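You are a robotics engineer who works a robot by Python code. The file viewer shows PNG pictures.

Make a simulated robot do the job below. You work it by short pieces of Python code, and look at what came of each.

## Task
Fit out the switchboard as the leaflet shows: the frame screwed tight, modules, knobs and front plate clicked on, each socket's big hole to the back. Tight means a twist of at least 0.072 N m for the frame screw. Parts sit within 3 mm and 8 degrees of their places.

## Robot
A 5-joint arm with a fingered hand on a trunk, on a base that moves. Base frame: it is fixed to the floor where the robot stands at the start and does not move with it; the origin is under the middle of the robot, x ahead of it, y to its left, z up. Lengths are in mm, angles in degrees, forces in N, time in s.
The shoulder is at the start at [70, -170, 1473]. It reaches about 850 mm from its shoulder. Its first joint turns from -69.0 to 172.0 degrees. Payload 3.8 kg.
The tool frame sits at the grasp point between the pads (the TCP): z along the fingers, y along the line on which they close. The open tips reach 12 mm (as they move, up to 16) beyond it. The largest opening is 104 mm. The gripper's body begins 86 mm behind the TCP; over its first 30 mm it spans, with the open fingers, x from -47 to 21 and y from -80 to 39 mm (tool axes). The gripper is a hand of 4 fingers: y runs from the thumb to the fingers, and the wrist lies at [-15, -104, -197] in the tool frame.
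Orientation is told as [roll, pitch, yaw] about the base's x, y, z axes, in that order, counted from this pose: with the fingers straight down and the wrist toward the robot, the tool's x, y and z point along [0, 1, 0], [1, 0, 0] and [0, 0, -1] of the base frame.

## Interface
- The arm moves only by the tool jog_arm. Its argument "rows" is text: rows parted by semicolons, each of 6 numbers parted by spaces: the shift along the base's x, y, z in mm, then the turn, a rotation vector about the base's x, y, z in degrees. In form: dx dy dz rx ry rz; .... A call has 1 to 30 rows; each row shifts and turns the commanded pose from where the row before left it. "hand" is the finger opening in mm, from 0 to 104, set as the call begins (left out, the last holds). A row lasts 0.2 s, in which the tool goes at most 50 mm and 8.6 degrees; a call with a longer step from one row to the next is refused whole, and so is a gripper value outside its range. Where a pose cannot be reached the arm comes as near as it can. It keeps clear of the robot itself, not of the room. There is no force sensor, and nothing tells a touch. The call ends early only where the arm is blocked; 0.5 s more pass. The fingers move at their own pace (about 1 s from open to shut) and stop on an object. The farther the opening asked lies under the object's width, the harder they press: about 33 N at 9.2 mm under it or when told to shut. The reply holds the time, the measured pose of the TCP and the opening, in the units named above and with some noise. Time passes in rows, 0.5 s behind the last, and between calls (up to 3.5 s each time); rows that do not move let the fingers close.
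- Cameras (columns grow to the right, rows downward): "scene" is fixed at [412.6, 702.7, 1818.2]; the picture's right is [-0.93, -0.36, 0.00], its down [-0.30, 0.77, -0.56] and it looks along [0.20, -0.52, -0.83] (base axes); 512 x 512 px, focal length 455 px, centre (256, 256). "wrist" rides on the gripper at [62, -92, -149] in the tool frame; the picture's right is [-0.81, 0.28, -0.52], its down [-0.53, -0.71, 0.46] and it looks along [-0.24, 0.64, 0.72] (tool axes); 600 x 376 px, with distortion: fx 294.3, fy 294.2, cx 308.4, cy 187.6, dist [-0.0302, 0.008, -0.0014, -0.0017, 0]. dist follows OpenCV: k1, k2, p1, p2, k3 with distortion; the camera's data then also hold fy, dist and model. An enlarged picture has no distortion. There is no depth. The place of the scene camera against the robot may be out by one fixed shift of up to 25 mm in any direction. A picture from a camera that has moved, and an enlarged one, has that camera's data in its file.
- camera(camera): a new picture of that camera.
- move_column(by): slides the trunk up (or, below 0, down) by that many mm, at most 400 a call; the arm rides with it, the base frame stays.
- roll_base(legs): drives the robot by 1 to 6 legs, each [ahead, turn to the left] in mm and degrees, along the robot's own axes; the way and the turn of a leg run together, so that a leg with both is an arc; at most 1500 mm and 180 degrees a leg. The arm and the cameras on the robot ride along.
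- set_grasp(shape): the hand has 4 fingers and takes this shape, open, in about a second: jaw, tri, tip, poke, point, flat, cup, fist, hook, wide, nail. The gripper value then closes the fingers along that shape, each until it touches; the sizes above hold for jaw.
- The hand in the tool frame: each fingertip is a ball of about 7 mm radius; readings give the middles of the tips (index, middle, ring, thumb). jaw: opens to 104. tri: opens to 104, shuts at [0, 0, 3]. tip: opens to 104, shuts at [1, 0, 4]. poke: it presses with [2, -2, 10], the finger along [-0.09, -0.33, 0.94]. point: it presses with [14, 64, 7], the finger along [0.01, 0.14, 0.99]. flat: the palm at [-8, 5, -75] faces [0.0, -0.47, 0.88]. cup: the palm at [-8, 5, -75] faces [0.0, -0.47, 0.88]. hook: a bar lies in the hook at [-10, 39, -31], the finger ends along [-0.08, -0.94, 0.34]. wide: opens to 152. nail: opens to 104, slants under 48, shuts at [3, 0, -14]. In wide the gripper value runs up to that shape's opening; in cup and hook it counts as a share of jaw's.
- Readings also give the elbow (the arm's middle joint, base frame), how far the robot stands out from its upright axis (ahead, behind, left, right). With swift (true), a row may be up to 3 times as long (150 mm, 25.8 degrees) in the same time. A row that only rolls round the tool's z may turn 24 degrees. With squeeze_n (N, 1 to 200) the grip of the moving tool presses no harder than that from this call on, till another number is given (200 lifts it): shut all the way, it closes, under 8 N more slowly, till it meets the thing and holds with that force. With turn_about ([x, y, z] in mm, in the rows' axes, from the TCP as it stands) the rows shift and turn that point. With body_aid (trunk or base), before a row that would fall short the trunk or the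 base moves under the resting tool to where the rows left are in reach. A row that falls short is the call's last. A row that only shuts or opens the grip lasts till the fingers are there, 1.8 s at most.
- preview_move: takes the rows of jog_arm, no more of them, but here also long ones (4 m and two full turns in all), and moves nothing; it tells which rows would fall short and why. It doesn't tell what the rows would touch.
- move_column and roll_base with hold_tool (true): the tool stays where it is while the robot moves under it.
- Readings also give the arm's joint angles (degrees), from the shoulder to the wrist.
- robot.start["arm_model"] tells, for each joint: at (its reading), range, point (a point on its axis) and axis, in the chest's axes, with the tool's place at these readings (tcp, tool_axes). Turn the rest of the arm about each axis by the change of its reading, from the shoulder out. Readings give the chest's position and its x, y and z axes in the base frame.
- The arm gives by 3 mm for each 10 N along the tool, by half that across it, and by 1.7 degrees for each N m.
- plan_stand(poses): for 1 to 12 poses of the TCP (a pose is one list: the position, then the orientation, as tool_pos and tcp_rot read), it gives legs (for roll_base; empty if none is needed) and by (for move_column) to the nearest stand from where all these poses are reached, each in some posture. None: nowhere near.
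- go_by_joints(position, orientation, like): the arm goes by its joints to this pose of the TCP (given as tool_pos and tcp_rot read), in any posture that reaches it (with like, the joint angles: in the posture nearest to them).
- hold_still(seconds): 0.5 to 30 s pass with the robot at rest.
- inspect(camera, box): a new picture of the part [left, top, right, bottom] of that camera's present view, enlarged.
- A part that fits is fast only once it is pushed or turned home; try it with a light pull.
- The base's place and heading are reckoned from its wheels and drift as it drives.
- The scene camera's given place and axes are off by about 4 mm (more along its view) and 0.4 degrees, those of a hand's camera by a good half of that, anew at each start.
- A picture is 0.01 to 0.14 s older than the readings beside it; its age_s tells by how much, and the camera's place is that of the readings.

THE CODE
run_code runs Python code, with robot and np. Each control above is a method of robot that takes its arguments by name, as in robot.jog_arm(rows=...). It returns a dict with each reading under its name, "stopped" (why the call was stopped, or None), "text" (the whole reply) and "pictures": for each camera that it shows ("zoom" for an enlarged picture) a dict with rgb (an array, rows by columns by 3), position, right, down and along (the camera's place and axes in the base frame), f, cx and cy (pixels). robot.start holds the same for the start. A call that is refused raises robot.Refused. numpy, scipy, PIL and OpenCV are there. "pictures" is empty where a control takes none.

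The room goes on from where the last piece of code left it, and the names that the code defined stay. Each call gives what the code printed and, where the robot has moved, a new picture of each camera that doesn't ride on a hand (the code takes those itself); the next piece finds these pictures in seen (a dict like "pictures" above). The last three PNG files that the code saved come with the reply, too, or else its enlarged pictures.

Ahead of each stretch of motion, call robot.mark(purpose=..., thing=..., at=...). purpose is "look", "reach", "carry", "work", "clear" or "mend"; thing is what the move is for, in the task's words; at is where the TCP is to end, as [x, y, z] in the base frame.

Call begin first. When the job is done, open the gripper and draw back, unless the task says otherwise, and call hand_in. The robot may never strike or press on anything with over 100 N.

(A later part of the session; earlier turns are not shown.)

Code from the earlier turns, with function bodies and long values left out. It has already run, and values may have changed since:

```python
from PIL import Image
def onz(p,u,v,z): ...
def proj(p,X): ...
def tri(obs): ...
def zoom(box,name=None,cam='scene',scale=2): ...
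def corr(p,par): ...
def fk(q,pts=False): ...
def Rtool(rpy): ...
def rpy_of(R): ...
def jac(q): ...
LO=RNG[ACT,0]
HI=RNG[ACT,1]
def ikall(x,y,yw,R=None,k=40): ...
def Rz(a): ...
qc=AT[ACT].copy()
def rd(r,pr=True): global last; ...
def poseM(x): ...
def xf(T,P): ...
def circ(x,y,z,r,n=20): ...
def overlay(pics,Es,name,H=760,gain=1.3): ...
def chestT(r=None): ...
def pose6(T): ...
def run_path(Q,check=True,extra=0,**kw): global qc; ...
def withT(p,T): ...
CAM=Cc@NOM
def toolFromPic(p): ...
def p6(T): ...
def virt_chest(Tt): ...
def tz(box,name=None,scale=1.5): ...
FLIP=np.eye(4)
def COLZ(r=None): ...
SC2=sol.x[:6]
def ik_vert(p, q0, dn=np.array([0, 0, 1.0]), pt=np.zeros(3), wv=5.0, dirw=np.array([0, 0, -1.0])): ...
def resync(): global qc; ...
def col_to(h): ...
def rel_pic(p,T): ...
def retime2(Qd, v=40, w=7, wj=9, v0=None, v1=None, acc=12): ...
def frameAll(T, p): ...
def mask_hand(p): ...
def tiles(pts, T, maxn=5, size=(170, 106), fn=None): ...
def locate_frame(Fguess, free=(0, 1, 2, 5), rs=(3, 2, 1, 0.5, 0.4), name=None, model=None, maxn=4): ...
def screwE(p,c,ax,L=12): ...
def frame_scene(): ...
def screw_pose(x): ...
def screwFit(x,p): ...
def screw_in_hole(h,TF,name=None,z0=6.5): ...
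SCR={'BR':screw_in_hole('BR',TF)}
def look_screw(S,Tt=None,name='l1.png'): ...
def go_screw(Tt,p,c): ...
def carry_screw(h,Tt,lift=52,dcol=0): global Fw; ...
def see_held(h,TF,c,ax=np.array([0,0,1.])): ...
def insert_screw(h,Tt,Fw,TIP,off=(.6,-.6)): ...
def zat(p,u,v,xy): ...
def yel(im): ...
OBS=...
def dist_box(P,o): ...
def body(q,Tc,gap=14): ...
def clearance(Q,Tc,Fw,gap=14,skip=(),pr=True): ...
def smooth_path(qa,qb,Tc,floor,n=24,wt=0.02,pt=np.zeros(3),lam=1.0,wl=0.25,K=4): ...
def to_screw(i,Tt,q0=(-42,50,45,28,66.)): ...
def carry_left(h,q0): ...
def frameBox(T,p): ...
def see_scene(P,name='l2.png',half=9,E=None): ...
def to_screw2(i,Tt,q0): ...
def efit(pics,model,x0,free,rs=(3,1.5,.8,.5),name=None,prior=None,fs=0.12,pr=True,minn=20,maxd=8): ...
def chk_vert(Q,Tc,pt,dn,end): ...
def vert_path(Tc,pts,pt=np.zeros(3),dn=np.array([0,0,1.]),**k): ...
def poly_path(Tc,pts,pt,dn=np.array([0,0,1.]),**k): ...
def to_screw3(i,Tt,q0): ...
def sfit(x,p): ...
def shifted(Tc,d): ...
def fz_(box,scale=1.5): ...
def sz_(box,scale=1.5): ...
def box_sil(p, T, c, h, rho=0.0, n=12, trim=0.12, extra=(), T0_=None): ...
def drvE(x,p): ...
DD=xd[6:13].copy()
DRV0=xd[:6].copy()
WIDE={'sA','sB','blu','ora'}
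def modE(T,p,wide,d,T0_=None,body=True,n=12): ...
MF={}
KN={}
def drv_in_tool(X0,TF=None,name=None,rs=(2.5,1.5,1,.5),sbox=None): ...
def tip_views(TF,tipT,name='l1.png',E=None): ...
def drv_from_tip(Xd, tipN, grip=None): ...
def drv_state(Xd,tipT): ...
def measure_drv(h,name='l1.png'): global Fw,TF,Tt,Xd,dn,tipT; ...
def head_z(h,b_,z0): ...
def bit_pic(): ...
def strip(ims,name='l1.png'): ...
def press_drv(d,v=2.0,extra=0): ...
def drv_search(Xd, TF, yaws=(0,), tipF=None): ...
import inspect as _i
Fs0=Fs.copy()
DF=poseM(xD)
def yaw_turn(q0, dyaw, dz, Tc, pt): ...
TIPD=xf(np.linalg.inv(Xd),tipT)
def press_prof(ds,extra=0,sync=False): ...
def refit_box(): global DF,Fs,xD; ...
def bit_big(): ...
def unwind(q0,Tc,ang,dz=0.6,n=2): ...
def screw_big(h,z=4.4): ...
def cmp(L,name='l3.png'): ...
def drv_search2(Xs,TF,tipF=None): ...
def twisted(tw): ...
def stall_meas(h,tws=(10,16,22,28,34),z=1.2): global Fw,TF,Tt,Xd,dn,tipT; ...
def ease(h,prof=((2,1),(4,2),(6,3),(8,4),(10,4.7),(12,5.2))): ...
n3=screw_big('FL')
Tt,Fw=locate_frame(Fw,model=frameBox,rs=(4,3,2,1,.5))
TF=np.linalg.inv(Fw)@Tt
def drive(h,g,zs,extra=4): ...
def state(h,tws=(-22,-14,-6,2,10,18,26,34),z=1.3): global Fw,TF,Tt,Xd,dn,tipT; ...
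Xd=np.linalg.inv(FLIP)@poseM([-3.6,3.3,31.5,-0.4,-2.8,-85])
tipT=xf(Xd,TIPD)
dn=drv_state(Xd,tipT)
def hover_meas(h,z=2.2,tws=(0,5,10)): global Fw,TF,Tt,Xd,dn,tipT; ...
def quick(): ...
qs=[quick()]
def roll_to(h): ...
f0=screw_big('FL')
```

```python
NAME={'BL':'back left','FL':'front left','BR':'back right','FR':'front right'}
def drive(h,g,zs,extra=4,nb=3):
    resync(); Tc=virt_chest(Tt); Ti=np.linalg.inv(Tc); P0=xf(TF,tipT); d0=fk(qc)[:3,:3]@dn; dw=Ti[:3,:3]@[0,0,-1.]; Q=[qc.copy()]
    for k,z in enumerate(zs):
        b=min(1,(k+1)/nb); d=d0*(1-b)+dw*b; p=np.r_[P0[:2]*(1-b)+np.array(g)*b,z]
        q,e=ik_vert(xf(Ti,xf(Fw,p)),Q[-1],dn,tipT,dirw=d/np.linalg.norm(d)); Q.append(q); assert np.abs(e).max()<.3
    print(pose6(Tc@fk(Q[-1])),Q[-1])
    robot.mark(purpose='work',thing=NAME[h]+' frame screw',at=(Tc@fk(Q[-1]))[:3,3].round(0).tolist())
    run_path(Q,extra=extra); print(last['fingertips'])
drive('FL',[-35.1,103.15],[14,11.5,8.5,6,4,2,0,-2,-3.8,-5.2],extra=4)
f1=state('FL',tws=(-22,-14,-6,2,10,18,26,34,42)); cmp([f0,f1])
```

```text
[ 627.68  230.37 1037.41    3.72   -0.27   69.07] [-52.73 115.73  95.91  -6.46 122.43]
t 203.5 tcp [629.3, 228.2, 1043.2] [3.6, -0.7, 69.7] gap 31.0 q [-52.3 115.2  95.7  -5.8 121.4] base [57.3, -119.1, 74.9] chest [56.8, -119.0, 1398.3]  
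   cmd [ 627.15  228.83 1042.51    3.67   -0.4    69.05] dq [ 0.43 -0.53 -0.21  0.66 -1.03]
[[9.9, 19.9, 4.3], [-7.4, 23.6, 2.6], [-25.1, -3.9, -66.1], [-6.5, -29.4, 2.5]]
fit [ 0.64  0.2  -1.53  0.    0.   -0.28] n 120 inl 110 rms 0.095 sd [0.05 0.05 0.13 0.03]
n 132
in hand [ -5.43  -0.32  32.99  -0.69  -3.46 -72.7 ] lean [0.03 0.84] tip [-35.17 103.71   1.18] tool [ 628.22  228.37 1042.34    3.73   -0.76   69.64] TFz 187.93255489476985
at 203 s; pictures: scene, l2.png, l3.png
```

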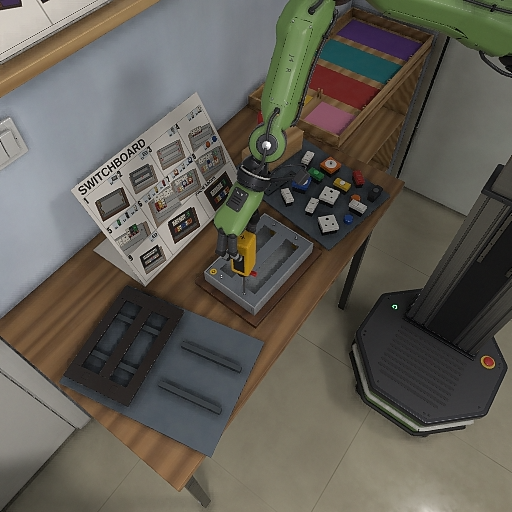

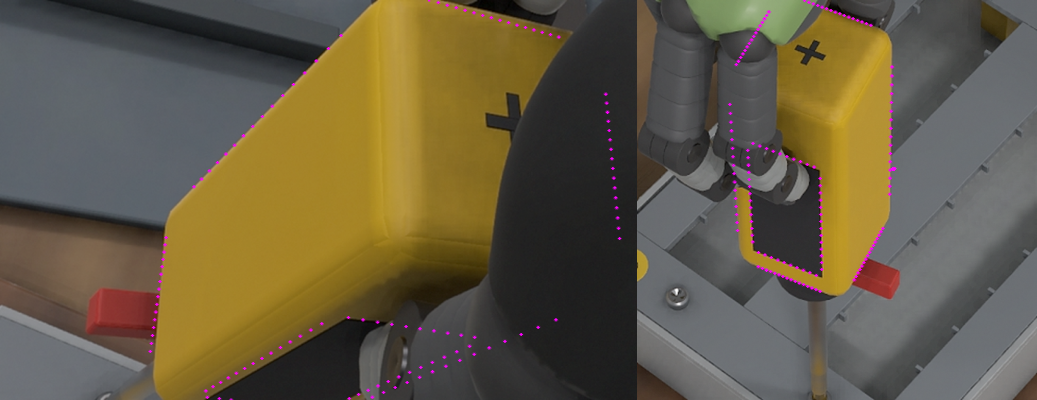

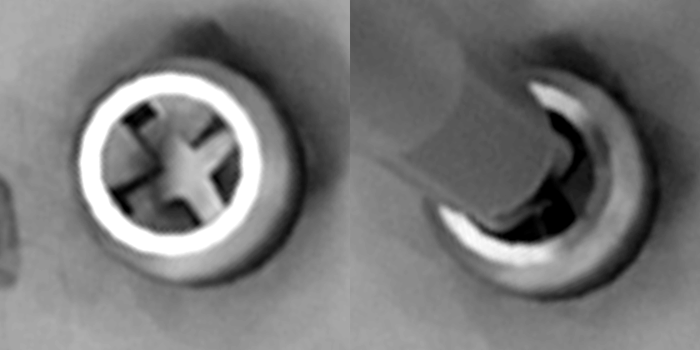

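```python
r=press_prof([1,1],extra=2); print(r['fingertips']); f2=state('FL',tws=(-22,-14,-6,2,10,18,26,34,42)); cmp([f0,f1,f2])
```

```text
t 204.3 tcp [628.7, 232.4, 1042.4] [3.3, -0.4, 67.5] gap 32.6 q [-53.4 117.1  95.6  -7.4 124.8] base [57.3, -119.1, 74.9] chest [54.9, -120.0, 1396.9]  
   cmd [ 626.12  228.07 1040.47    3.6    -0.47   67.37] dq [-0.15  0.94 -0.72  0.59  0.59]
[[8.6, 21.0, 3.5], [-8.6, 22.4, 3.0], [-25.1, -3.9, -66.1], [-1.4, -29.7, 2.6]]
fit [1.48 1.66 0.44 0.   0.   0.28] n 116 inl 113 rms 0.094 sd [0.06 0.04 0.14 0.03]
n 139
in hand [ -2.6    4.29  34.53  -1.3   -4.42 -85.17] lean [ 1.37 -0.73] tip [-35.74 103.76   2.29] tool [ 629.45  232.46 1042.01    3.26   -0.6    67.6 ] TFz 187.14398470341632
at 204 s; pictures: scene, l2.png, l3.png
```

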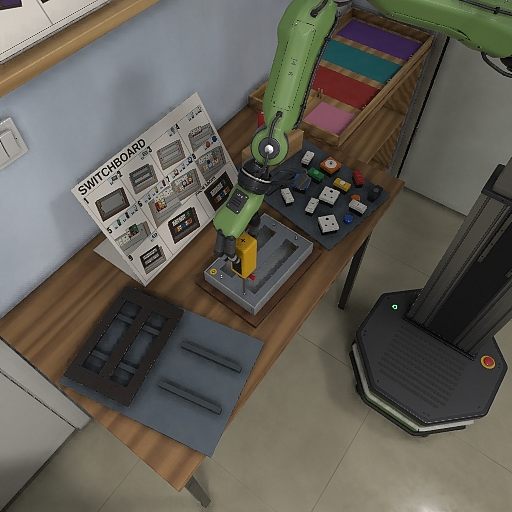

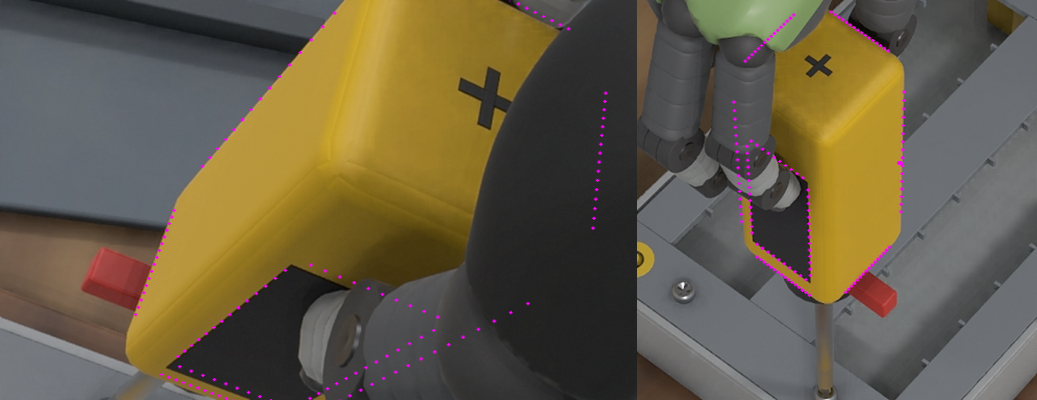

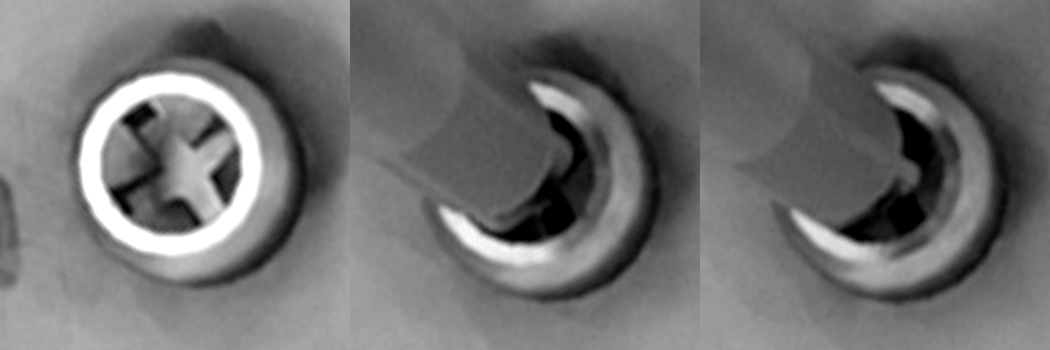

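```python
r=press_prof([-1.5,-1.2],extra=0); f3=state('FL',tws=(-22,-14,-6,2,10,18,26,34,42))
r=press_prof([-1.0,-1.0],extra=0); f4=state('FL',tws=(-22,-14,-6,2,10,18,26,34,42)); cmp([f1,f2,f3,f4])
```

```text
t 205.2 tcp [628.2, 231.9, 1042.5] [3.3, -0.3, 69.4] gap 33.0 q [-52.9 116.6  95.2  -5.8 122.9] base [57.3, -119.1, 74.9] chest [55.4, -119.6, 1395.2]  
   cmd [ 626.1   228.49 1040.69    3.67   -0.39   69.56] dq [-0.31  0.95 -0.5   0.07  0.92]
fit [-0.63 -2.92 -0.46  0.    0.   -0.19] n 124 inl 119 rms 0.097 sd [0.05 0.04 0.13 0.03]
n 143
in hand [ -3.24   5.24  32.71  -0.86  -5.06 -87.46] lean [ 1.79 -0.71] tip [-34.98 103.4    1.51] tool [ 628.42  229.9  1042.47    3.44   -0.31   69.3 ] TFz 188.07132271732917
t 205.9 tcp [627.6, 230.8, 1043.2] [3.7, -0.2, 70.9] gap 32.9 q [-52.3 115.9  95.   -4.2 121.1] base [57.3, -119.1, 74.9] chest [57.1, -119.5, 1395.8]  
   cmd [ 627.42  228.4  1042.5     3.72   -0.3    71.22] dq [-0.15  0.55 -0.19  0.03  0.74]
fit [-0.59  1.65  0.08  0.    0.    0.21] n 111 inl 106 rms 0.102 sd [0.05 0.05 0.14 0.03]
n 133
in hand [ -3.05   4.79  32.52  -0.63  -5.14 -86.33] lean [ 1.59 -0.34] tip [-35.06 103.76   1.71] tool [ 627.57  230.55 1042.98    3.73   -0.29   70.96] TFz 188.49826327643189
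at 206 s; pictures: scene, l2.png, l3.png
```

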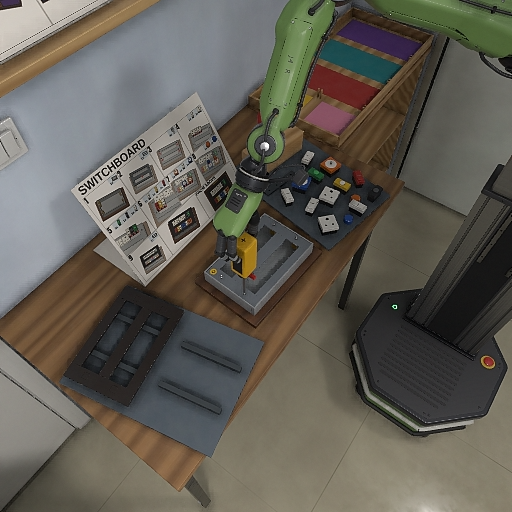

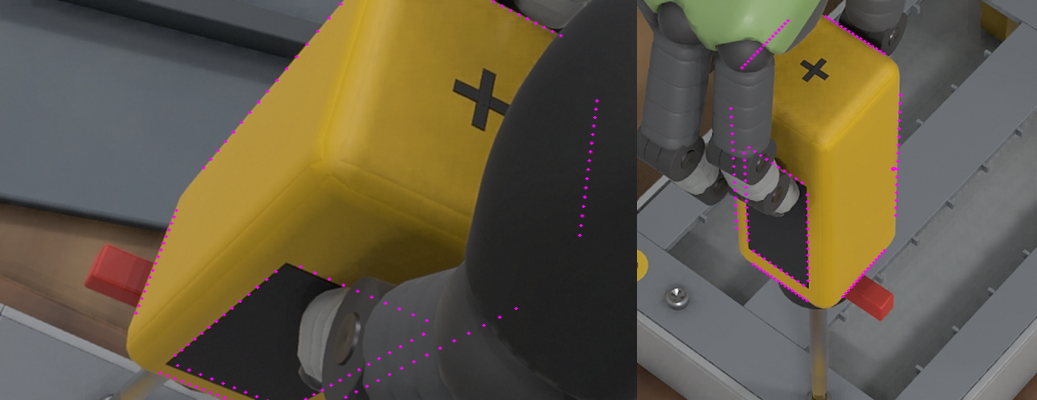

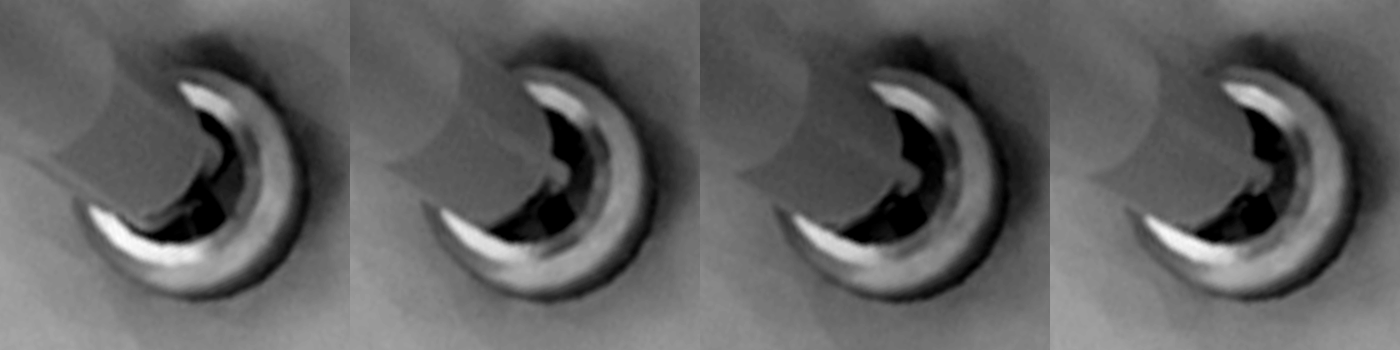

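```python
r=press_prof([-2.5,-2.5],extra=0); f5=state('FL',tws=(-6,2,10,18,26),z=3)
r=press_prof([2.5,2.5,2,1],extra=3); print(r['fingertips']); f6=state('FL',tws=(-22,-14,-6,2,10,18,26,34,42)); cmp([f4,f5,f6])
```

```text
t 206.8 tcp [627.3, 230.4, 1048.0] [3.9, -0.2, 75.1] gap 32.4 q [-51.2 114.8  94.   -0.4 116.8] base [57.3, -119.1, 74.9] chest [57.9, -119.9, 1395.7]  
   cmd [ 627.83  228.08 1046.96    3.75   -0.17   75.41] dq [ 0.    0.01  0.18 -0.35  0.28]
fit [-0.74 -0.89  0.1   0.    0.   -0.07] n 103 inl 94 rms 0.105 sd [0.05 0.05 0.16 0.03]
n 128
in hand [ -3.1    3.63  32.8   -0.61  -3.66 -85.19] lean [ 0.11 -0.32] tip [-39.66 102.76   5.28] tool [ 626.14  229.16 1046.52    3.76   -0.27   75.19] TFz 191.9459543359842
t 208.5 tcp [629.6, 228.9, 1041.0] [3.7, -0.3, 69.1] gap 32.2 q [-52.8 116.   95.4  -5.9 122.7] base [57.3, -119.1, 74.9] chest [55.2, -119.2, 1395.9]  
   cmd [ 625.89  228.71 1040.11    3.67   -0.22   68.99] dq [ 0.1   0.04 -0.34  0.38 -0.04]
[[8.1, 22.1, 3.6], [-7.9, 23.4, 3.0], [-25.1, -3.9, -66.1], [-1.1, -27.5, 2.8]]
fit [ 0.26  1.23 -0.19  0.    0.    0.  ] n 121 inl 114 rms 0.096 sd [0.06 0.04 0.14 0.02]
n 159
in hand [ -3.44   3.52  32.87  -0.24  -2.32 -85.87] lean [-1.27  0.17] tip [-43.63 104.95  -0.09] tool [ 628.41  230.37 1040.87    3.78   -0.43   69.11] TFz 186.476650389351
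at 214 s; pictures: scene, l2.png, l3.png
```

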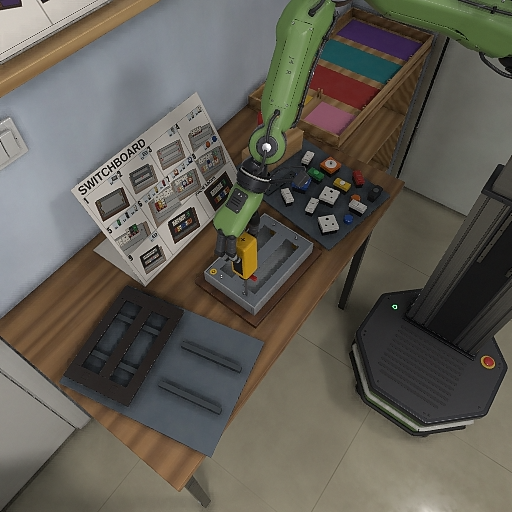

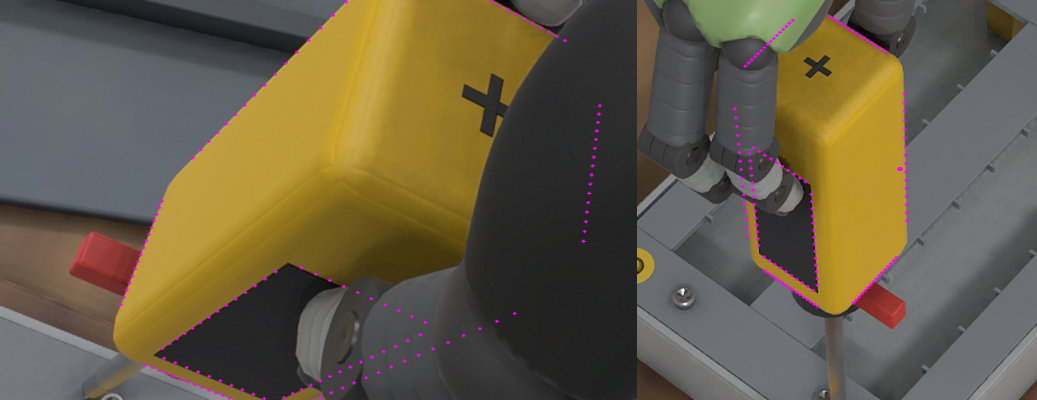

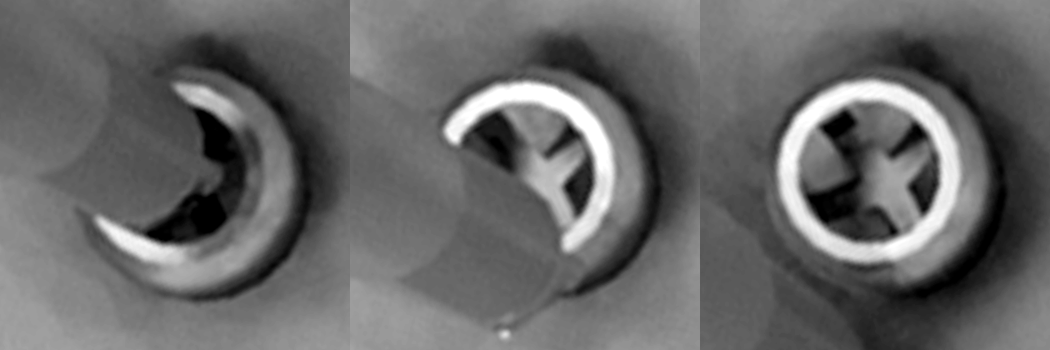

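```python
Gw=Fw@np.linalg.inv(DF)
robot.mark(purpose='carry',thing='power driver back to its block',at=xf(Gw,[186.5,-392,147]).round(0).tolist())
col_to(1465); refit_box()
rd(robot.roll_base(legs=[[-208,0]]))
for _ in range(8): robot.camera(camera='wrist')
```

```text
t 216.4 tcp [628.6, 228.0, 1107.1] [3.7, 0.0, 69.1] gap 31.8 q [-52.9 115.8  95.7  -6.2 122.4] base [57.3, -119.1, 74.9] chest [57.2, -117.8, 1465.3]  
fit [-7.31 -4.92  0.    0.    0.   -3.04] n 338 inl 328 rms 0.114 sd [0.01 0.02 0.01]
t 218.6 tcp [573.6, 32.2, 1108.4] [3.7, -0.1, 69.5] gap 31.7 q [-52.8 115.8  95.6  -6.1 122.4] base [2.7, -316.3, 75.1] chest [4.3, -315.4, 1465.2]
at 219 s; pictures: scene, 1060_zoom.png, 1061_zoom.png
```

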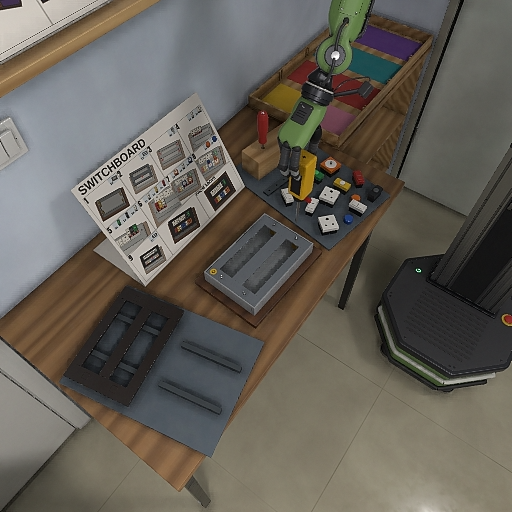

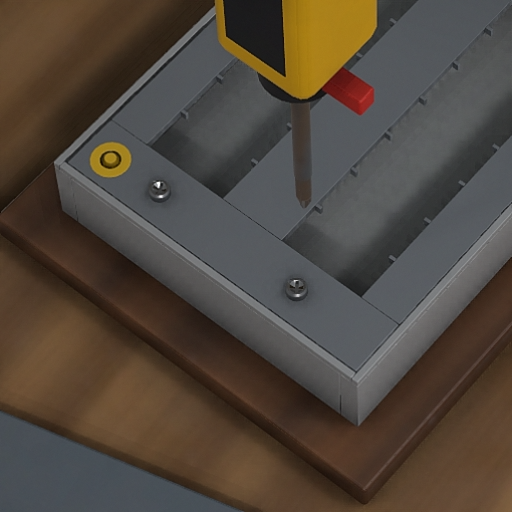

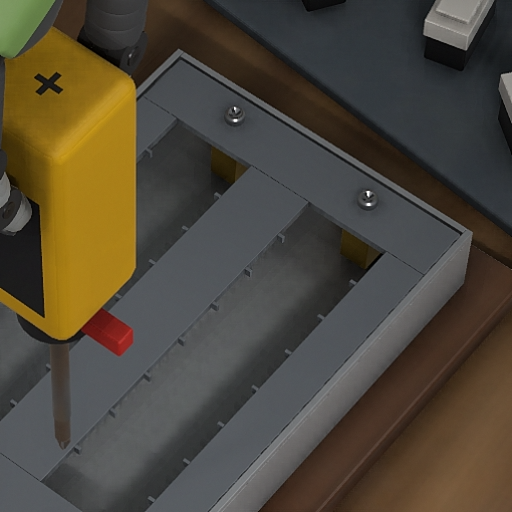

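```python
Tt,Fw=locate_frame(Fw,model=frameBox,rs=(4,3,2,1,.5)); TF=np.linalg.inv(Fw)@Tt; Gw=Fw@np.linalg.inv(DF); print(p6(Gw))
Xd=drv_search2([Xd]+[twisted(t) for t in (0,5,10,15)],TF); tipT=xf(Xd,TIPD); dn=drv_state(Xd,tipT); print('in hand',p6(FLIP@Xd),tipT)
def sg_(box,scale=1.5): return rel_pic(corr(zoom(box,None,scale=scale),SC2),Fs0)
Dg=sg_([240,105,320,185],2); overlay([Dg],[np.vstack([circ(186.5,-392,25,5,24),circ(200.6,-308,25,5,24)])],'l1.png',H=900); print(DRV0)
```

```text
fit [-0.88 -1.07  0.23  0.    0.    0.06] n 162 inl 135 rms 0.111 sd [0.02 0.04 0.08 0.02]
[638.54 119.52 854.1    0.21   0.21 -14.11]
n 167
in hand [ -3.41   4.41  32.59  -0.67  -3.91 -86.54] [-10.46  -5.41 186.52]
[ 188.32 -391.28  179.83   -0.54    0.31   -9.39]
at 219 s; pictures: l2.png, l1.png
```

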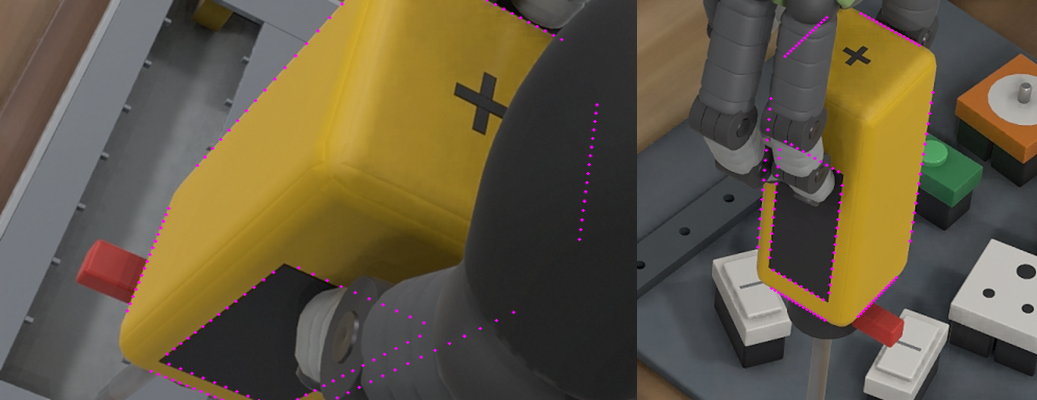

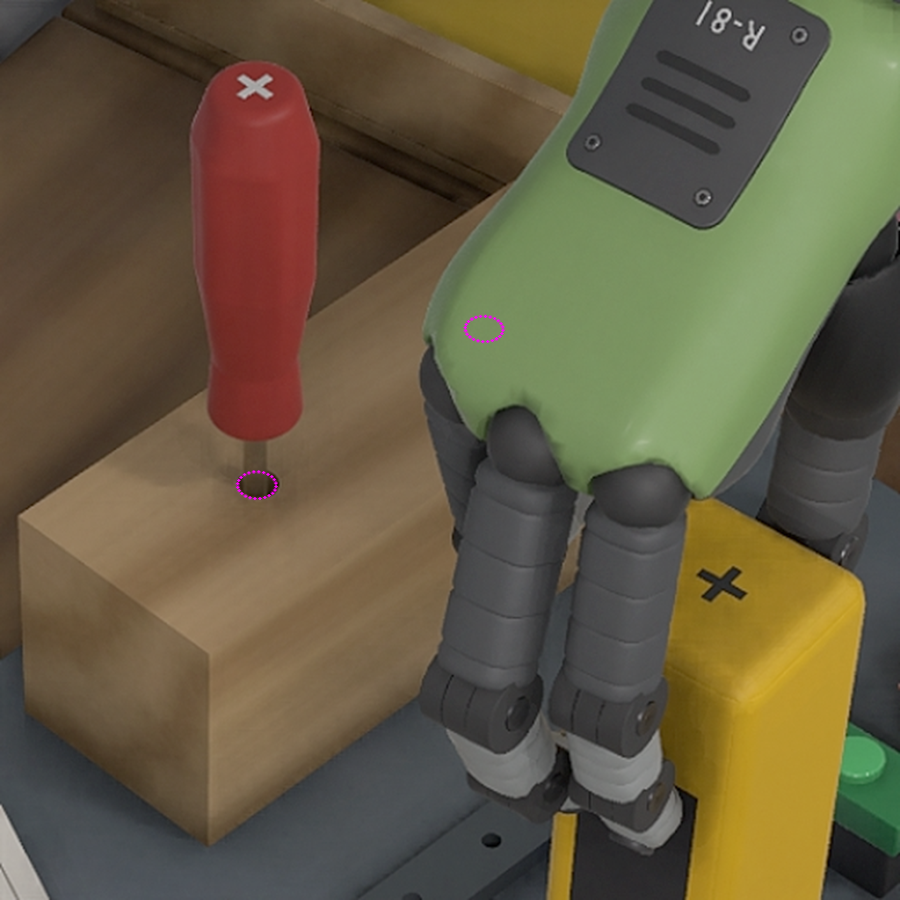

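```python
resync(); Tc=virt_chest(Tt); Ti=np.linalg.inv(Tc); Gi=np.linalg.inv(Gw)
qh,e=ik_vert(xf(Ti,xf(Gw,[186.5,-392,40])),np.array([-57.7,83.8,38.6,64.4,64.8]),dn,tipT); print(qh,e,pose6(Tc@fk(qh)))
q=qh.copy()
for z in (25,10,-10,-25,-39):
    q,e=ik_vert(xf(Ti,xf(Gw,[186.5,-392,z])),q,dn,tipT); print(z,q.round(1),np.abs(e).max().round(2),p6(Gi@Tc@fk(q)@Xd))
zf=xf(Gw,[0,0,0])[2]
def drv_clear(Q):
    out={}
    for q in Q:
        T=Gi@Tc@fk(q)@Xd; S=[(np.r_[xf(T,[0,0,-z]),r]) for z,r in [(10,28),(40,28),(70,28),(97,28),(120,18),(150,4),(185,4),(217,3)]]; S=np.array(S)
        for k in('block','red','box','leaf'): out[k]=min(out.get(k,1e9),float((dist_box(S[:,:3],OBS[k])-S[:,3]).min()))
    print('driver',{k:round(v) for k,v in out.items()})
Qd=smooth_path(qc,qh,Tc,lambda t:zf+40+25*np.sin(np.pi*t),pt=tipT,wt=0.06)
for q in Qd[::8]: T=Gi@Tc@fk(q); print(q.round(0),xf(T,tipT).round(0),np.degrees(np.arcsin((T[:3,:3]@dn)[:2])).round(1),rpy_of((Tc@fk(q))[:3,:3]).round(0))
clearance(Qd,Tc,Gw,40,skip=('yellow','chuck')); drv_clear(Qd)
```

```text
[-55.39  82.34  36.97  64.57  73.39] [-0.  0.  0.  0. -0. -0.] [ 726.72 -302.54 1078.81    4.03   -0.49   88.8 ]
25 [-54.6  80.8  39.1  59.7  75.7] 0.0 [ 186.23 -390.96  244.62   -0.2    -0.08   11.71]
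10 [-53.8  79.3  41.2  54.6  78.2] 0.0 [ 186.23 -390.96  229.62   -0.19   -0.1     6.78]
-10 [-52.6  77.1  44.   47.4  81.7] 0.0 [ 186.23 -390.96  209.62   -0.19   -0.14   -0.29]
-25 [-51.8  75.5  46.3  41.5  84.7] 0.0 [ 186.23 -390.96  194.62   -0.18   -0.16   -6.09]
-39 [-51.   74.   48.5  35.5  87.8] 0.0 [ 186.23 -390.96  180.62   -0.17   -0.19  -12.03]
[-53. 116.  96.  -6. 122.] [ -45. -105.   66.] [ 0.3 -0.6] [ 4. -0. 69.]
[-51. 116.  95.   0. 111.] [ -42. -108.   73.] [ 3.1 -0.8] [ 1.  0. 81.]
[-50. 114.  92.   8. 101.] [ -38. -112.   77.] [ 4.3 -0.2] [-0.  1. 91.]
[-50. 112.  89.  17.  93.] [ -33. -121.   78.] [3.9 0.5] [  0.   0. 100.]
[-50. 111.  85.  25.  85.] [ -24. -132.   77.] [3.4 1.2] [  0.  -0. 107.]
[-51. 109.  81.  34.  78.] [ -10. -147.   74.] [3.3 1.6] [  0.  -0. 115.]
[-54. 108.  75.  43.  71.] [  10. -171.   69.] [2.7 1.5] [  1.   0. 121.]
[-56. 104.  67.  52.  66.] [  41. -210.   62.] [1.4 1. ] [  2.  -1. 123.]
[-58.  98.  57.  60.  64.] [  85. -263.   56.] [0.1 0.4] [  4.  -1. 118.]
[-57.  91.  47.  64.  67.] [ 138. -324.   50.] [-0.1  0.1] [  4.  -1. 106.]
[-55.  82.  37.  65.  73.] [ 186. -392.   40.] [ 0.1 -0.3] [ 4. -0. 89.]
{'block': 189, 'red': 69, 'box': 241, 'leaf': 150, 'leaf2': 100, 'table': 261}
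driver {'block': 14, 'red': 13, 'box': 66, 'leaf': 103}
at 219 s; pictures: none, as the robot has not moved
```

```python
try:
    Qp=poly_path(Tc,[xf(Gw,[95,-345,48]),xf(Gw,[186.5,-392,42])],tipT,dn,rad=45,step=4,blend=20)
    for q in Qp[::10]: T=Gi@Tc@fk(q); print(q.round(0),xf(T,tipT).round(0),rpy_of((Tc@fk(q))[:3,:3]).round(0))
    clearance(Qp,Tc,Gw,40,skip=('yellow','chuck')); drv_clear(Qp); print(len(retime2(Qp,v=28,w=5)))
except Exception as e: print(e)
```

```text
poly_path residual 3.9751117201344814
[-53. 116.  96.  -6. 122.] [ -45. -105.   66.] [ 4. -0. 69.]
[-50. 108.  87.  17.  96.] [ -25. -139.   64.] [ 4. -1. 92.]
[-52. 106.  78.  35.  81.] [  -5. -173.   61.] [  4.  -1. 109.]
[-56. 105.  71.  49.  69.] [  15. -207.   58.] [  4.  -1. 122.]
[-60. 105.  64.  60.  58.] [  35. -241.   56.] [  4.  -1. 132.]
[-65. 105.  58.  68.  48.] [  54. -275.   53.] [  4.  -1. 141.]
[-65. 100.  54.  71.  49.] [  76. -308.   49.] [  4.  -1. 135.]
[-65.  96.  50.  73.  50.] [ 100. -337.   47.] [  4.  -1. 130.]
[-63.  91.  45.  72.  55.] [ 130. -362.   46.] [  4.  -1. 119.]
[-58.  85.  40.  68.  66.] [ 165. -381.   43.] [  4.  -1. 100.]
{'block': 191, 'red': 73, 'box': 237, 'leaf': 171, 'leaf2': 124, 'table': 263}
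driver {'block': 16, 'red': 34, 'box': 65, 'leaf': 132}
29
at 219 s; pictures: none, as the robot has not moved
```

```python
qh,e=ik_vert(xf(Ti,xf(Gw,[177,-394,42])),qh,dn,tipT)
Qd=smooth_path(qc,qh,Tc,lambda t:zf+42+22*np.sin(np.pi*t),pt=tipT,wt=0.08)
clearance(Qd,Tc,Gw,40,skip=('yellow','chuck')); drv_clear(Qd); Q=retime2(Qd,v=30,w=6,v0=6,v1=5); print(len(Q))
run_path(Q,squeeze_n=28)
TG=Gi@toolFromPic(robot.camera(camera='wrist')['pictures']['wrist']); print(xf(TG,tipT))
Dg=sg_([255,105,305,155],1.6); overlay([Dg],[np.vstack([circ(186.5,-392,25,5,24),circ(200.6,-308,25,5,24),np.r_[xf(TG,tipT),1,0,0]])],'l1.png',H=800)
w=tz([100,150,400,338],'l2.png',1.6)
```

```text
{'block': 191, 'red': 73, 'box': 241, 'leaf': 157, 'leaf2': 111, 'table': 263}
driver {'block': 16, 'red': 21, 'box': 66, 'leaf': 108}
25
t 223.9 tcp [717.5, -303.9, 1082.8] [3.8, -0.7, 94.7] gap 31.0 q [-56.7  83.   37.4  67.6  68.9] base [2.7, -316.3, 75.1] chest [4.2, -316.8, 1465.1]  
   cmd [ 717.39 -301.39 1082.5     3.93   -0.54   94.62] dq [ 0.07 -0.17 -0.11  0.14 -0.34]
[ 177.97 -396.04   43.62]
at 224 s; pictures: scene, l1.png, l2.png
```

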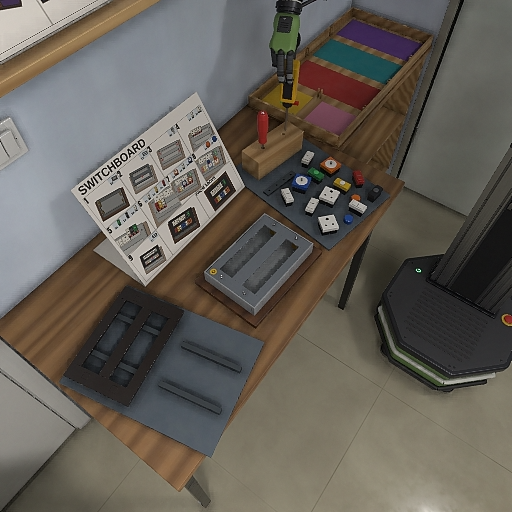

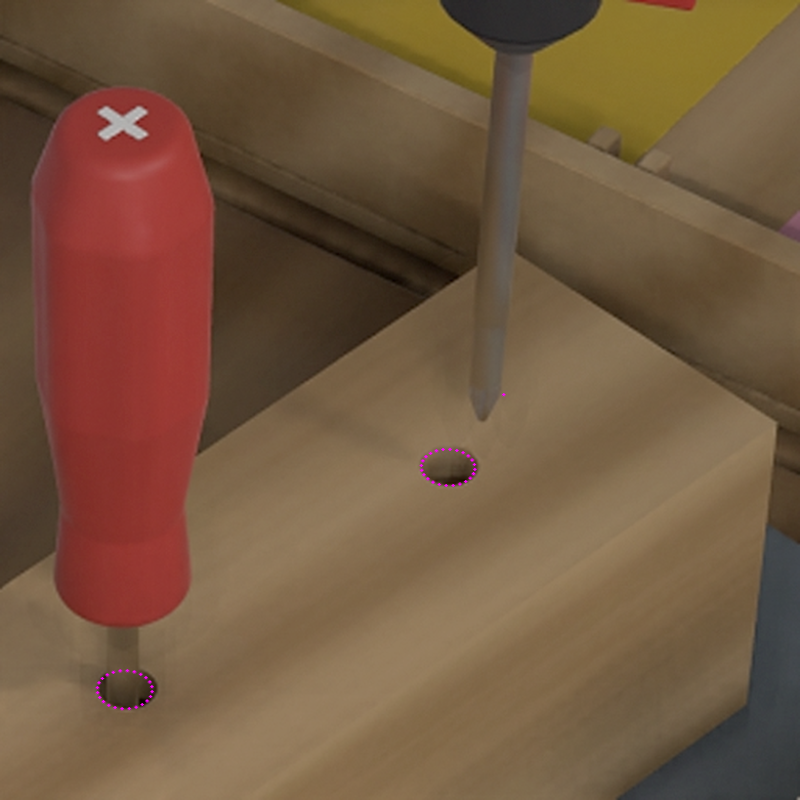

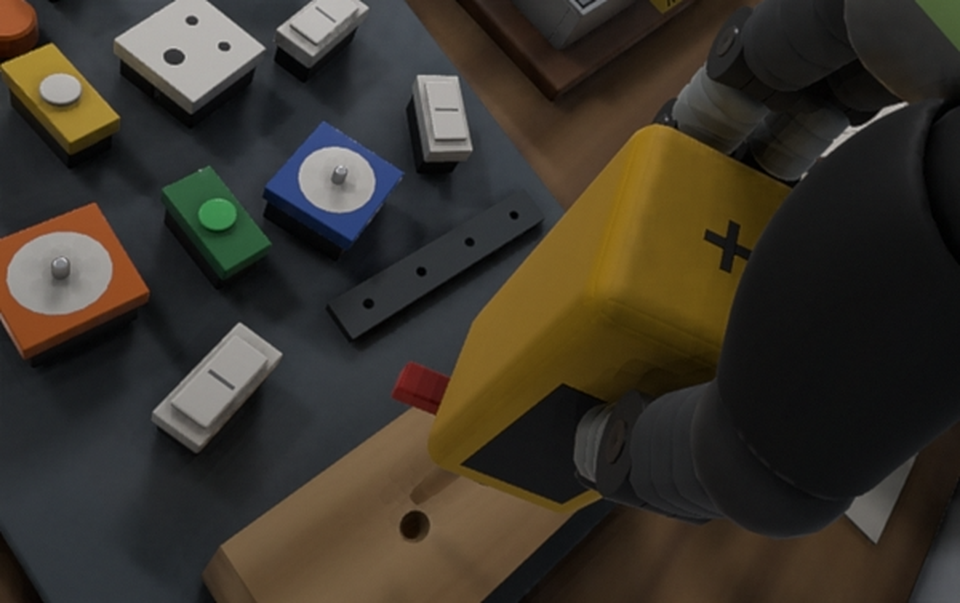

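```python
wq=tz([200,270,280,330],None,1.5); overlay([wq],[np.array([tipT])],'l1.png',H=600,gain=1.6); print(wq['rgb'].shape)
```

```text
(565, 900, 3)
at 224 s; pictures: l1.png
```

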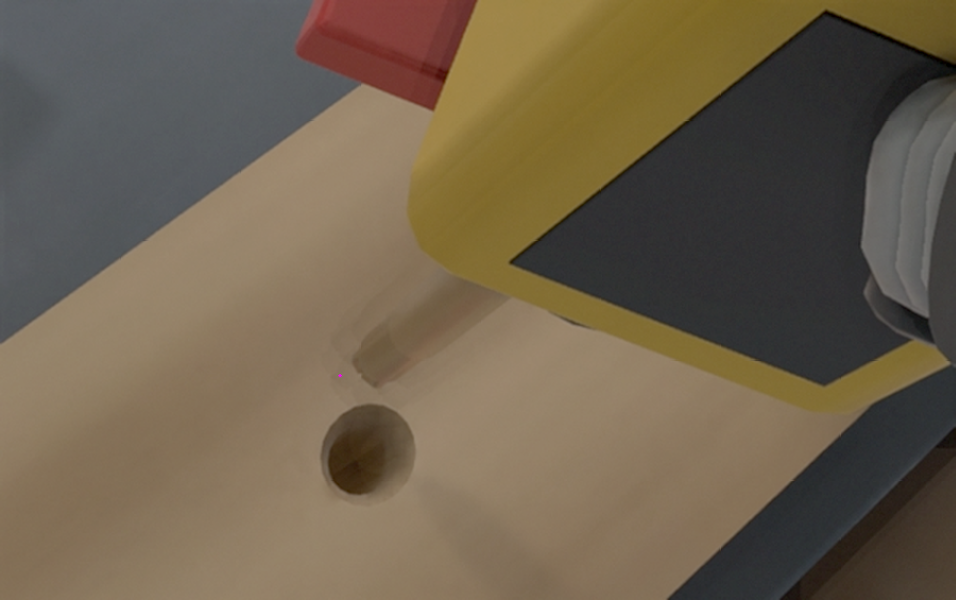

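```python
s=565/600; sD=Dg['rgb'].shape[0]/800
H0=onz(Dg,448.5*sD,466*sD,25); print(H0)
wG=withT(wq,TG@CAM); Hh=onz(wG,368*s,455*s,25); TG2=TG.copy(); TG2[:3,3]+=H0-Hh; print(H0-Hh)
wG=withT(wq,TG2@CAM); Pt,e=tri([(wG,361*s,375*s),(Dg,482*sD,421*sD)]); print(Pt,e,xf(TG2,tipT))
X1=drv_in_tool(Xd); print(p6(FLIP@X1),xf(TG2@X1,TIPD))
```

```text
[ 186.5 -392.3   25. ]
[-1.19  2.05  0.  ]
[ 178.96 -391.22   40.12] [0.23, 0.23] [ 176.79 -393.99   43.62]
fit [-0.71 -0.8   0.01  0.44 -0.72  0.23] n 76 inl 76 rms 0.053 sd [0.08 0.18 0.23 0.1  0.05 0.08]
[ -4.25   5.07  32.56  -0.25  -4.62 -86.3 ] [ 178.32 -392.38   43.66]
at 224 s; pictures: 1086_zoom.png, 1087_zoom.png
```

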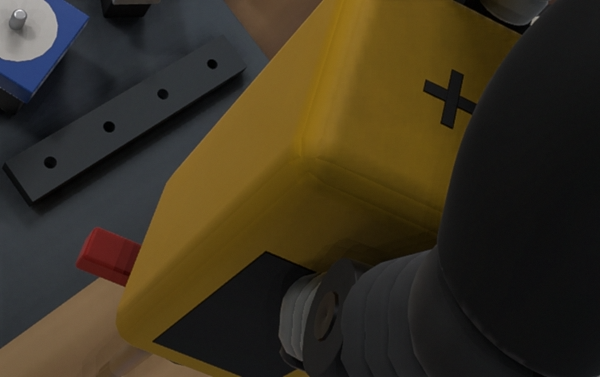

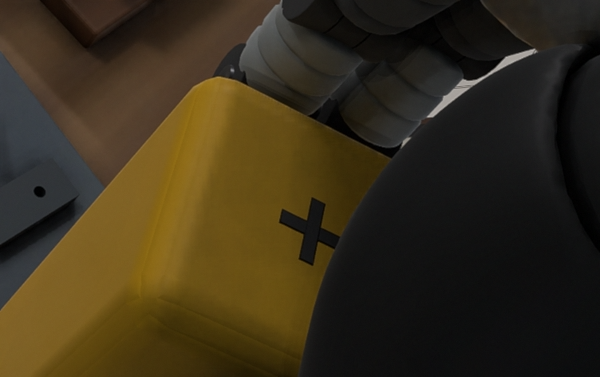

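```python
Xd=X1; tipT=xf(Xd,TIPD); dn=drv_state(Xd,tipT); TG3=TG2.copy(); TG3[:3,3]+=Pt-xf(TG2,tipT)
resync(); TcG=TG3@np.linalg.inv(fk(qc))
Qd=poly_path(TcG,[np.r_[H0[:2],33],np.r_[H0[:2],21]],tipT,dn,rad=4,step=1,blend=10); Q=retime2(Qd,v=6,w=3,v0=4,v1=3); print(len(Q))
run_path(Q)
Dg=sg_([270,115,300,145],1.2); wq=tz([200,270,280,330],None,1.5); overlay([Dg,wq],[circ(*H0,5,24),np.array([tipT])],'l1.png',H=560,gain=1.5)
```

```text
7
t 225.5 tcp [726.3, -302.6, 1063.2] [5.0, 0.0, 82.1] gap 31.0 q [-54.7  80.6  39.5  58.7  77.7] base [2.7, -316.3, 75.1] chest [4.2, -316.6, 1465.1]  
   cmd [ 727.55 -304.06 1063.      4.62   -0.19   82.12] dq [-0.05  0.08  0.27 -0.18  0.29]
at 225 s; pictures: scene, l1.png
```

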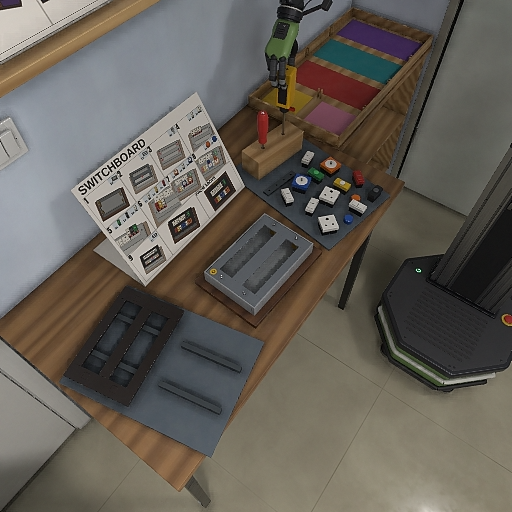

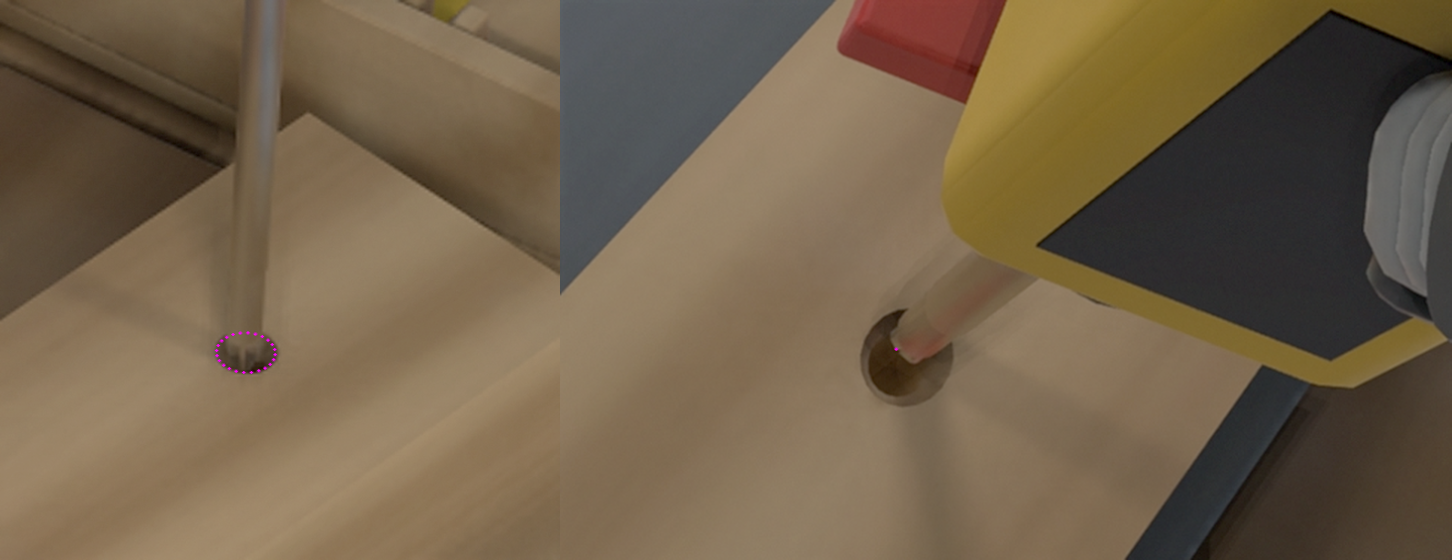

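```python
Qd=poly_path(TcG,[np.r_[H0[:2],-37.5]],tipT,dn,rad=4,step=2,blend=10); Q=retime2(Qd,v=14,w=5,v0=5,v1=3); print(len(Q))
run_path(Q)
TG=TcG@fk(qc); XG=TG@Xd; print(p6(XG))
def drv_scene(XG,name='l1.png'):
    u=proj(corr(robot.start['pictures']['scene'],SC2),xf(Fs0@XG,[0,0,-70])); p=sg_([u[0]-36,u[1]-36,u[0]+36,u[1]+36],1.8); wv=withT(mask_hand(tz([200,200,370,306])),TG@CAM)
    x=efit([p],lambda x,p:drvE(np.r_[p6(XG@poseM(x)),DD],p),np.zeros(6),range(6),rs=(4,3,2,1,.5),prior=lambda y:y*np.array([.3,.3,.02,.2,.2,.05]))
    overlay([p],[drvE(np.r_[p6(XG@poseM(x)),DD],p)],name,H=700); return XG@poseM(x)
print(p6(drv_scene(XG)),DRV0)
```

```text
9
t 227.6 tcp [728.0, -306.2, 1003.4] [4.8, 0.0, 60.1] gap 29.9 q [-51.6  74.4  48.2  36.4  89. ] base [2.7, -316.3, 75.1] chest [4.3, -316.7, 1465.1]  
   cmd [ 728.81 -305.33 1004.43    4.68   -0.16   60.25] dq [-0.18  0.15  0.38 -0.38  0.34]
[ 186.5  -392.3   182.12    0.08   -0.06  -11.92]
fit [ 1.62 -0.26 -1.34 -0.15  0.26 -1.07] n 104 inl 102 rms 0.096 sd [0.53 0.55 0.52 0.09 0.09 0.1 ]
[ 188.04 -392.89  180.78   -0.06    0.2   -12.99] [ 188.32 -391.28  179.83   -0.54    0.31   -9.39]
at 228 s; pictures: scene, l1.png
```

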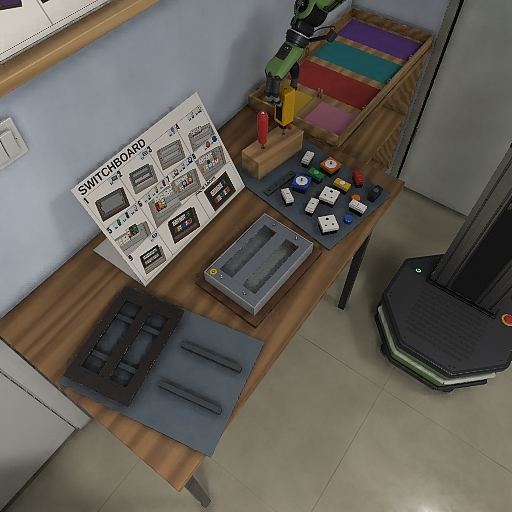

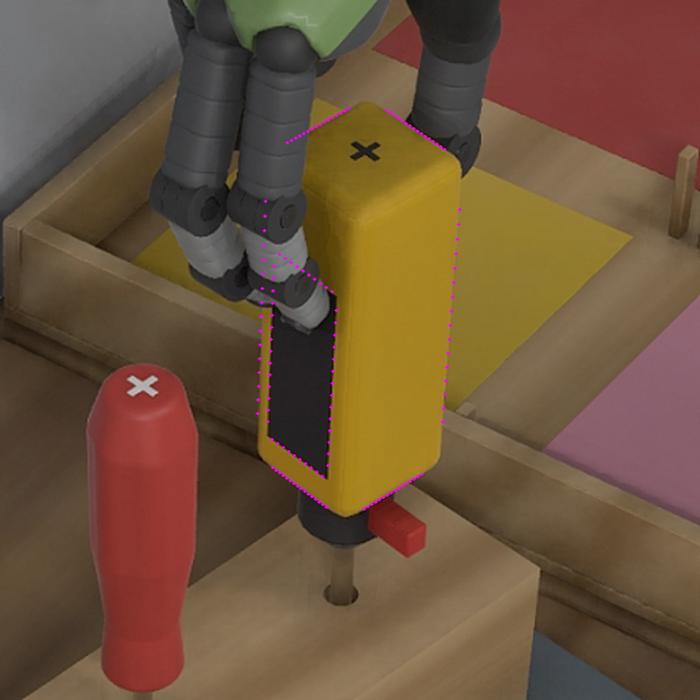

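```python
Tc0=chestT(); H0c=COLZ(); print(H0c,p6(Tc0)); CG=np.linalg.inv(Tc0)@Gw; print(p6(CG)); print(MF); print(LO,HI); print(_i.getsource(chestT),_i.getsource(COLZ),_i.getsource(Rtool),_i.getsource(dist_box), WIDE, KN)
SL={'B1':(36,1),'B2':(36,2.5),'B3':(36,4),'B4':(36,5.5),'B5':(36,6.5),'B6':(36,7.5),'F1':(-36,.5),'F2':(-36,1.5),'F3':(-36,2.5),'F4':(-36,4),'F5':(-36,5.5),'F6':(-36,7)}
def slotF(s): return poseM([SL[s][0],90-22.5*SL[s][1],10.7,0,0,0])
def table(P,yw,bs):
    p=xf(CG,P); y0=np.degrees(np.arctan2(CG[1,0],CG[0,0]))+yw; out={}
    for b in bs:
        for q,z in ikall(p[0]-b,p[1],(y0+180)%360-180,k=60):
            T,J=jac(q); g=J[2]@np.linalg.inv(J[[0,1,3,4,5]]); m=min((q-LO).min(),(HI-q).min())
            out.setdefault(b,[]).append((q,H0c+p[2]-z,m,g))
    return out
bs=list(range(-240,441,40))
t=table([36,0,11],-3,bs)
for b in t:
    for q,h,m,g in t[b]: print(b,q.round(0),'h',int(h),'marg',int(m),g.round(1))
```

```text
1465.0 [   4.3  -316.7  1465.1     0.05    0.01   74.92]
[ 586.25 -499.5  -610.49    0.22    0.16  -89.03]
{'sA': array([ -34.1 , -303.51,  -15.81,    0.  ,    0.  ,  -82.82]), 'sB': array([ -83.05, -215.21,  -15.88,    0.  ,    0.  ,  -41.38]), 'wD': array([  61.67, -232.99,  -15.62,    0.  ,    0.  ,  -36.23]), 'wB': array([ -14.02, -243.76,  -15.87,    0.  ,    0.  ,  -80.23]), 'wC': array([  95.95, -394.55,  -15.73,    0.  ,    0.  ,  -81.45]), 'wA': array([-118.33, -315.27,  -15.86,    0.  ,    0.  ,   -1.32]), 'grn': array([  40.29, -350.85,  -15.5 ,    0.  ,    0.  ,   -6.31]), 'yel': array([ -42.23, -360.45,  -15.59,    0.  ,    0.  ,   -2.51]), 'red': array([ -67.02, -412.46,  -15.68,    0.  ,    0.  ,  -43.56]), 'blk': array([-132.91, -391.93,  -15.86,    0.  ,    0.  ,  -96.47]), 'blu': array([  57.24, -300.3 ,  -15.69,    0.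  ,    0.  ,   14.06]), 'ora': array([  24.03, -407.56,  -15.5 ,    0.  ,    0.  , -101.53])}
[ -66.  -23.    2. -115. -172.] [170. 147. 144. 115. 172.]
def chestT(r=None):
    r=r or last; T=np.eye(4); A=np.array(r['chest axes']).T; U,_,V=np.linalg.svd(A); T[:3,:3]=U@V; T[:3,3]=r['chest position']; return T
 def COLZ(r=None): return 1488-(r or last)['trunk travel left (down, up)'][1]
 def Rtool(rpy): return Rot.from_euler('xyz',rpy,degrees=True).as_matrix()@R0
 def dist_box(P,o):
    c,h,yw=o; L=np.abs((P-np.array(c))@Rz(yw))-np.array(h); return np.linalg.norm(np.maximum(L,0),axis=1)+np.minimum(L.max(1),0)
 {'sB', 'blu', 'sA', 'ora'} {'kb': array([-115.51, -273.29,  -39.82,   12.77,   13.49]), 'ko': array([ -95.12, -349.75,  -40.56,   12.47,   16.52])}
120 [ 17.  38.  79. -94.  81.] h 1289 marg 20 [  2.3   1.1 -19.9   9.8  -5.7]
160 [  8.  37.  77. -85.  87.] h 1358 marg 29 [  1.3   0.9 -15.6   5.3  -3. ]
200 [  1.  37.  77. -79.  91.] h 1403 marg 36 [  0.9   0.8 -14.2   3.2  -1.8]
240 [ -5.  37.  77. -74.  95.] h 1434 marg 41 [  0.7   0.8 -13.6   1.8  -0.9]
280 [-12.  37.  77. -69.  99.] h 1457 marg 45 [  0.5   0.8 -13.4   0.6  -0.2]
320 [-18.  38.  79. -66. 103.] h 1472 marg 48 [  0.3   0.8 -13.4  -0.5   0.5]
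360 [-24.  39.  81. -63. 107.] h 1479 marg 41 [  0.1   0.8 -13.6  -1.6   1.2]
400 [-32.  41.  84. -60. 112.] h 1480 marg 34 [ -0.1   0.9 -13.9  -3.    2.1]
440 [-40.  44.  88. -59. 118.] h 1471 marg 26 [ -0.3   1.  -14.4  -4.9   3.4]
at 228 s; pictures: none, as the robot has not moved
```

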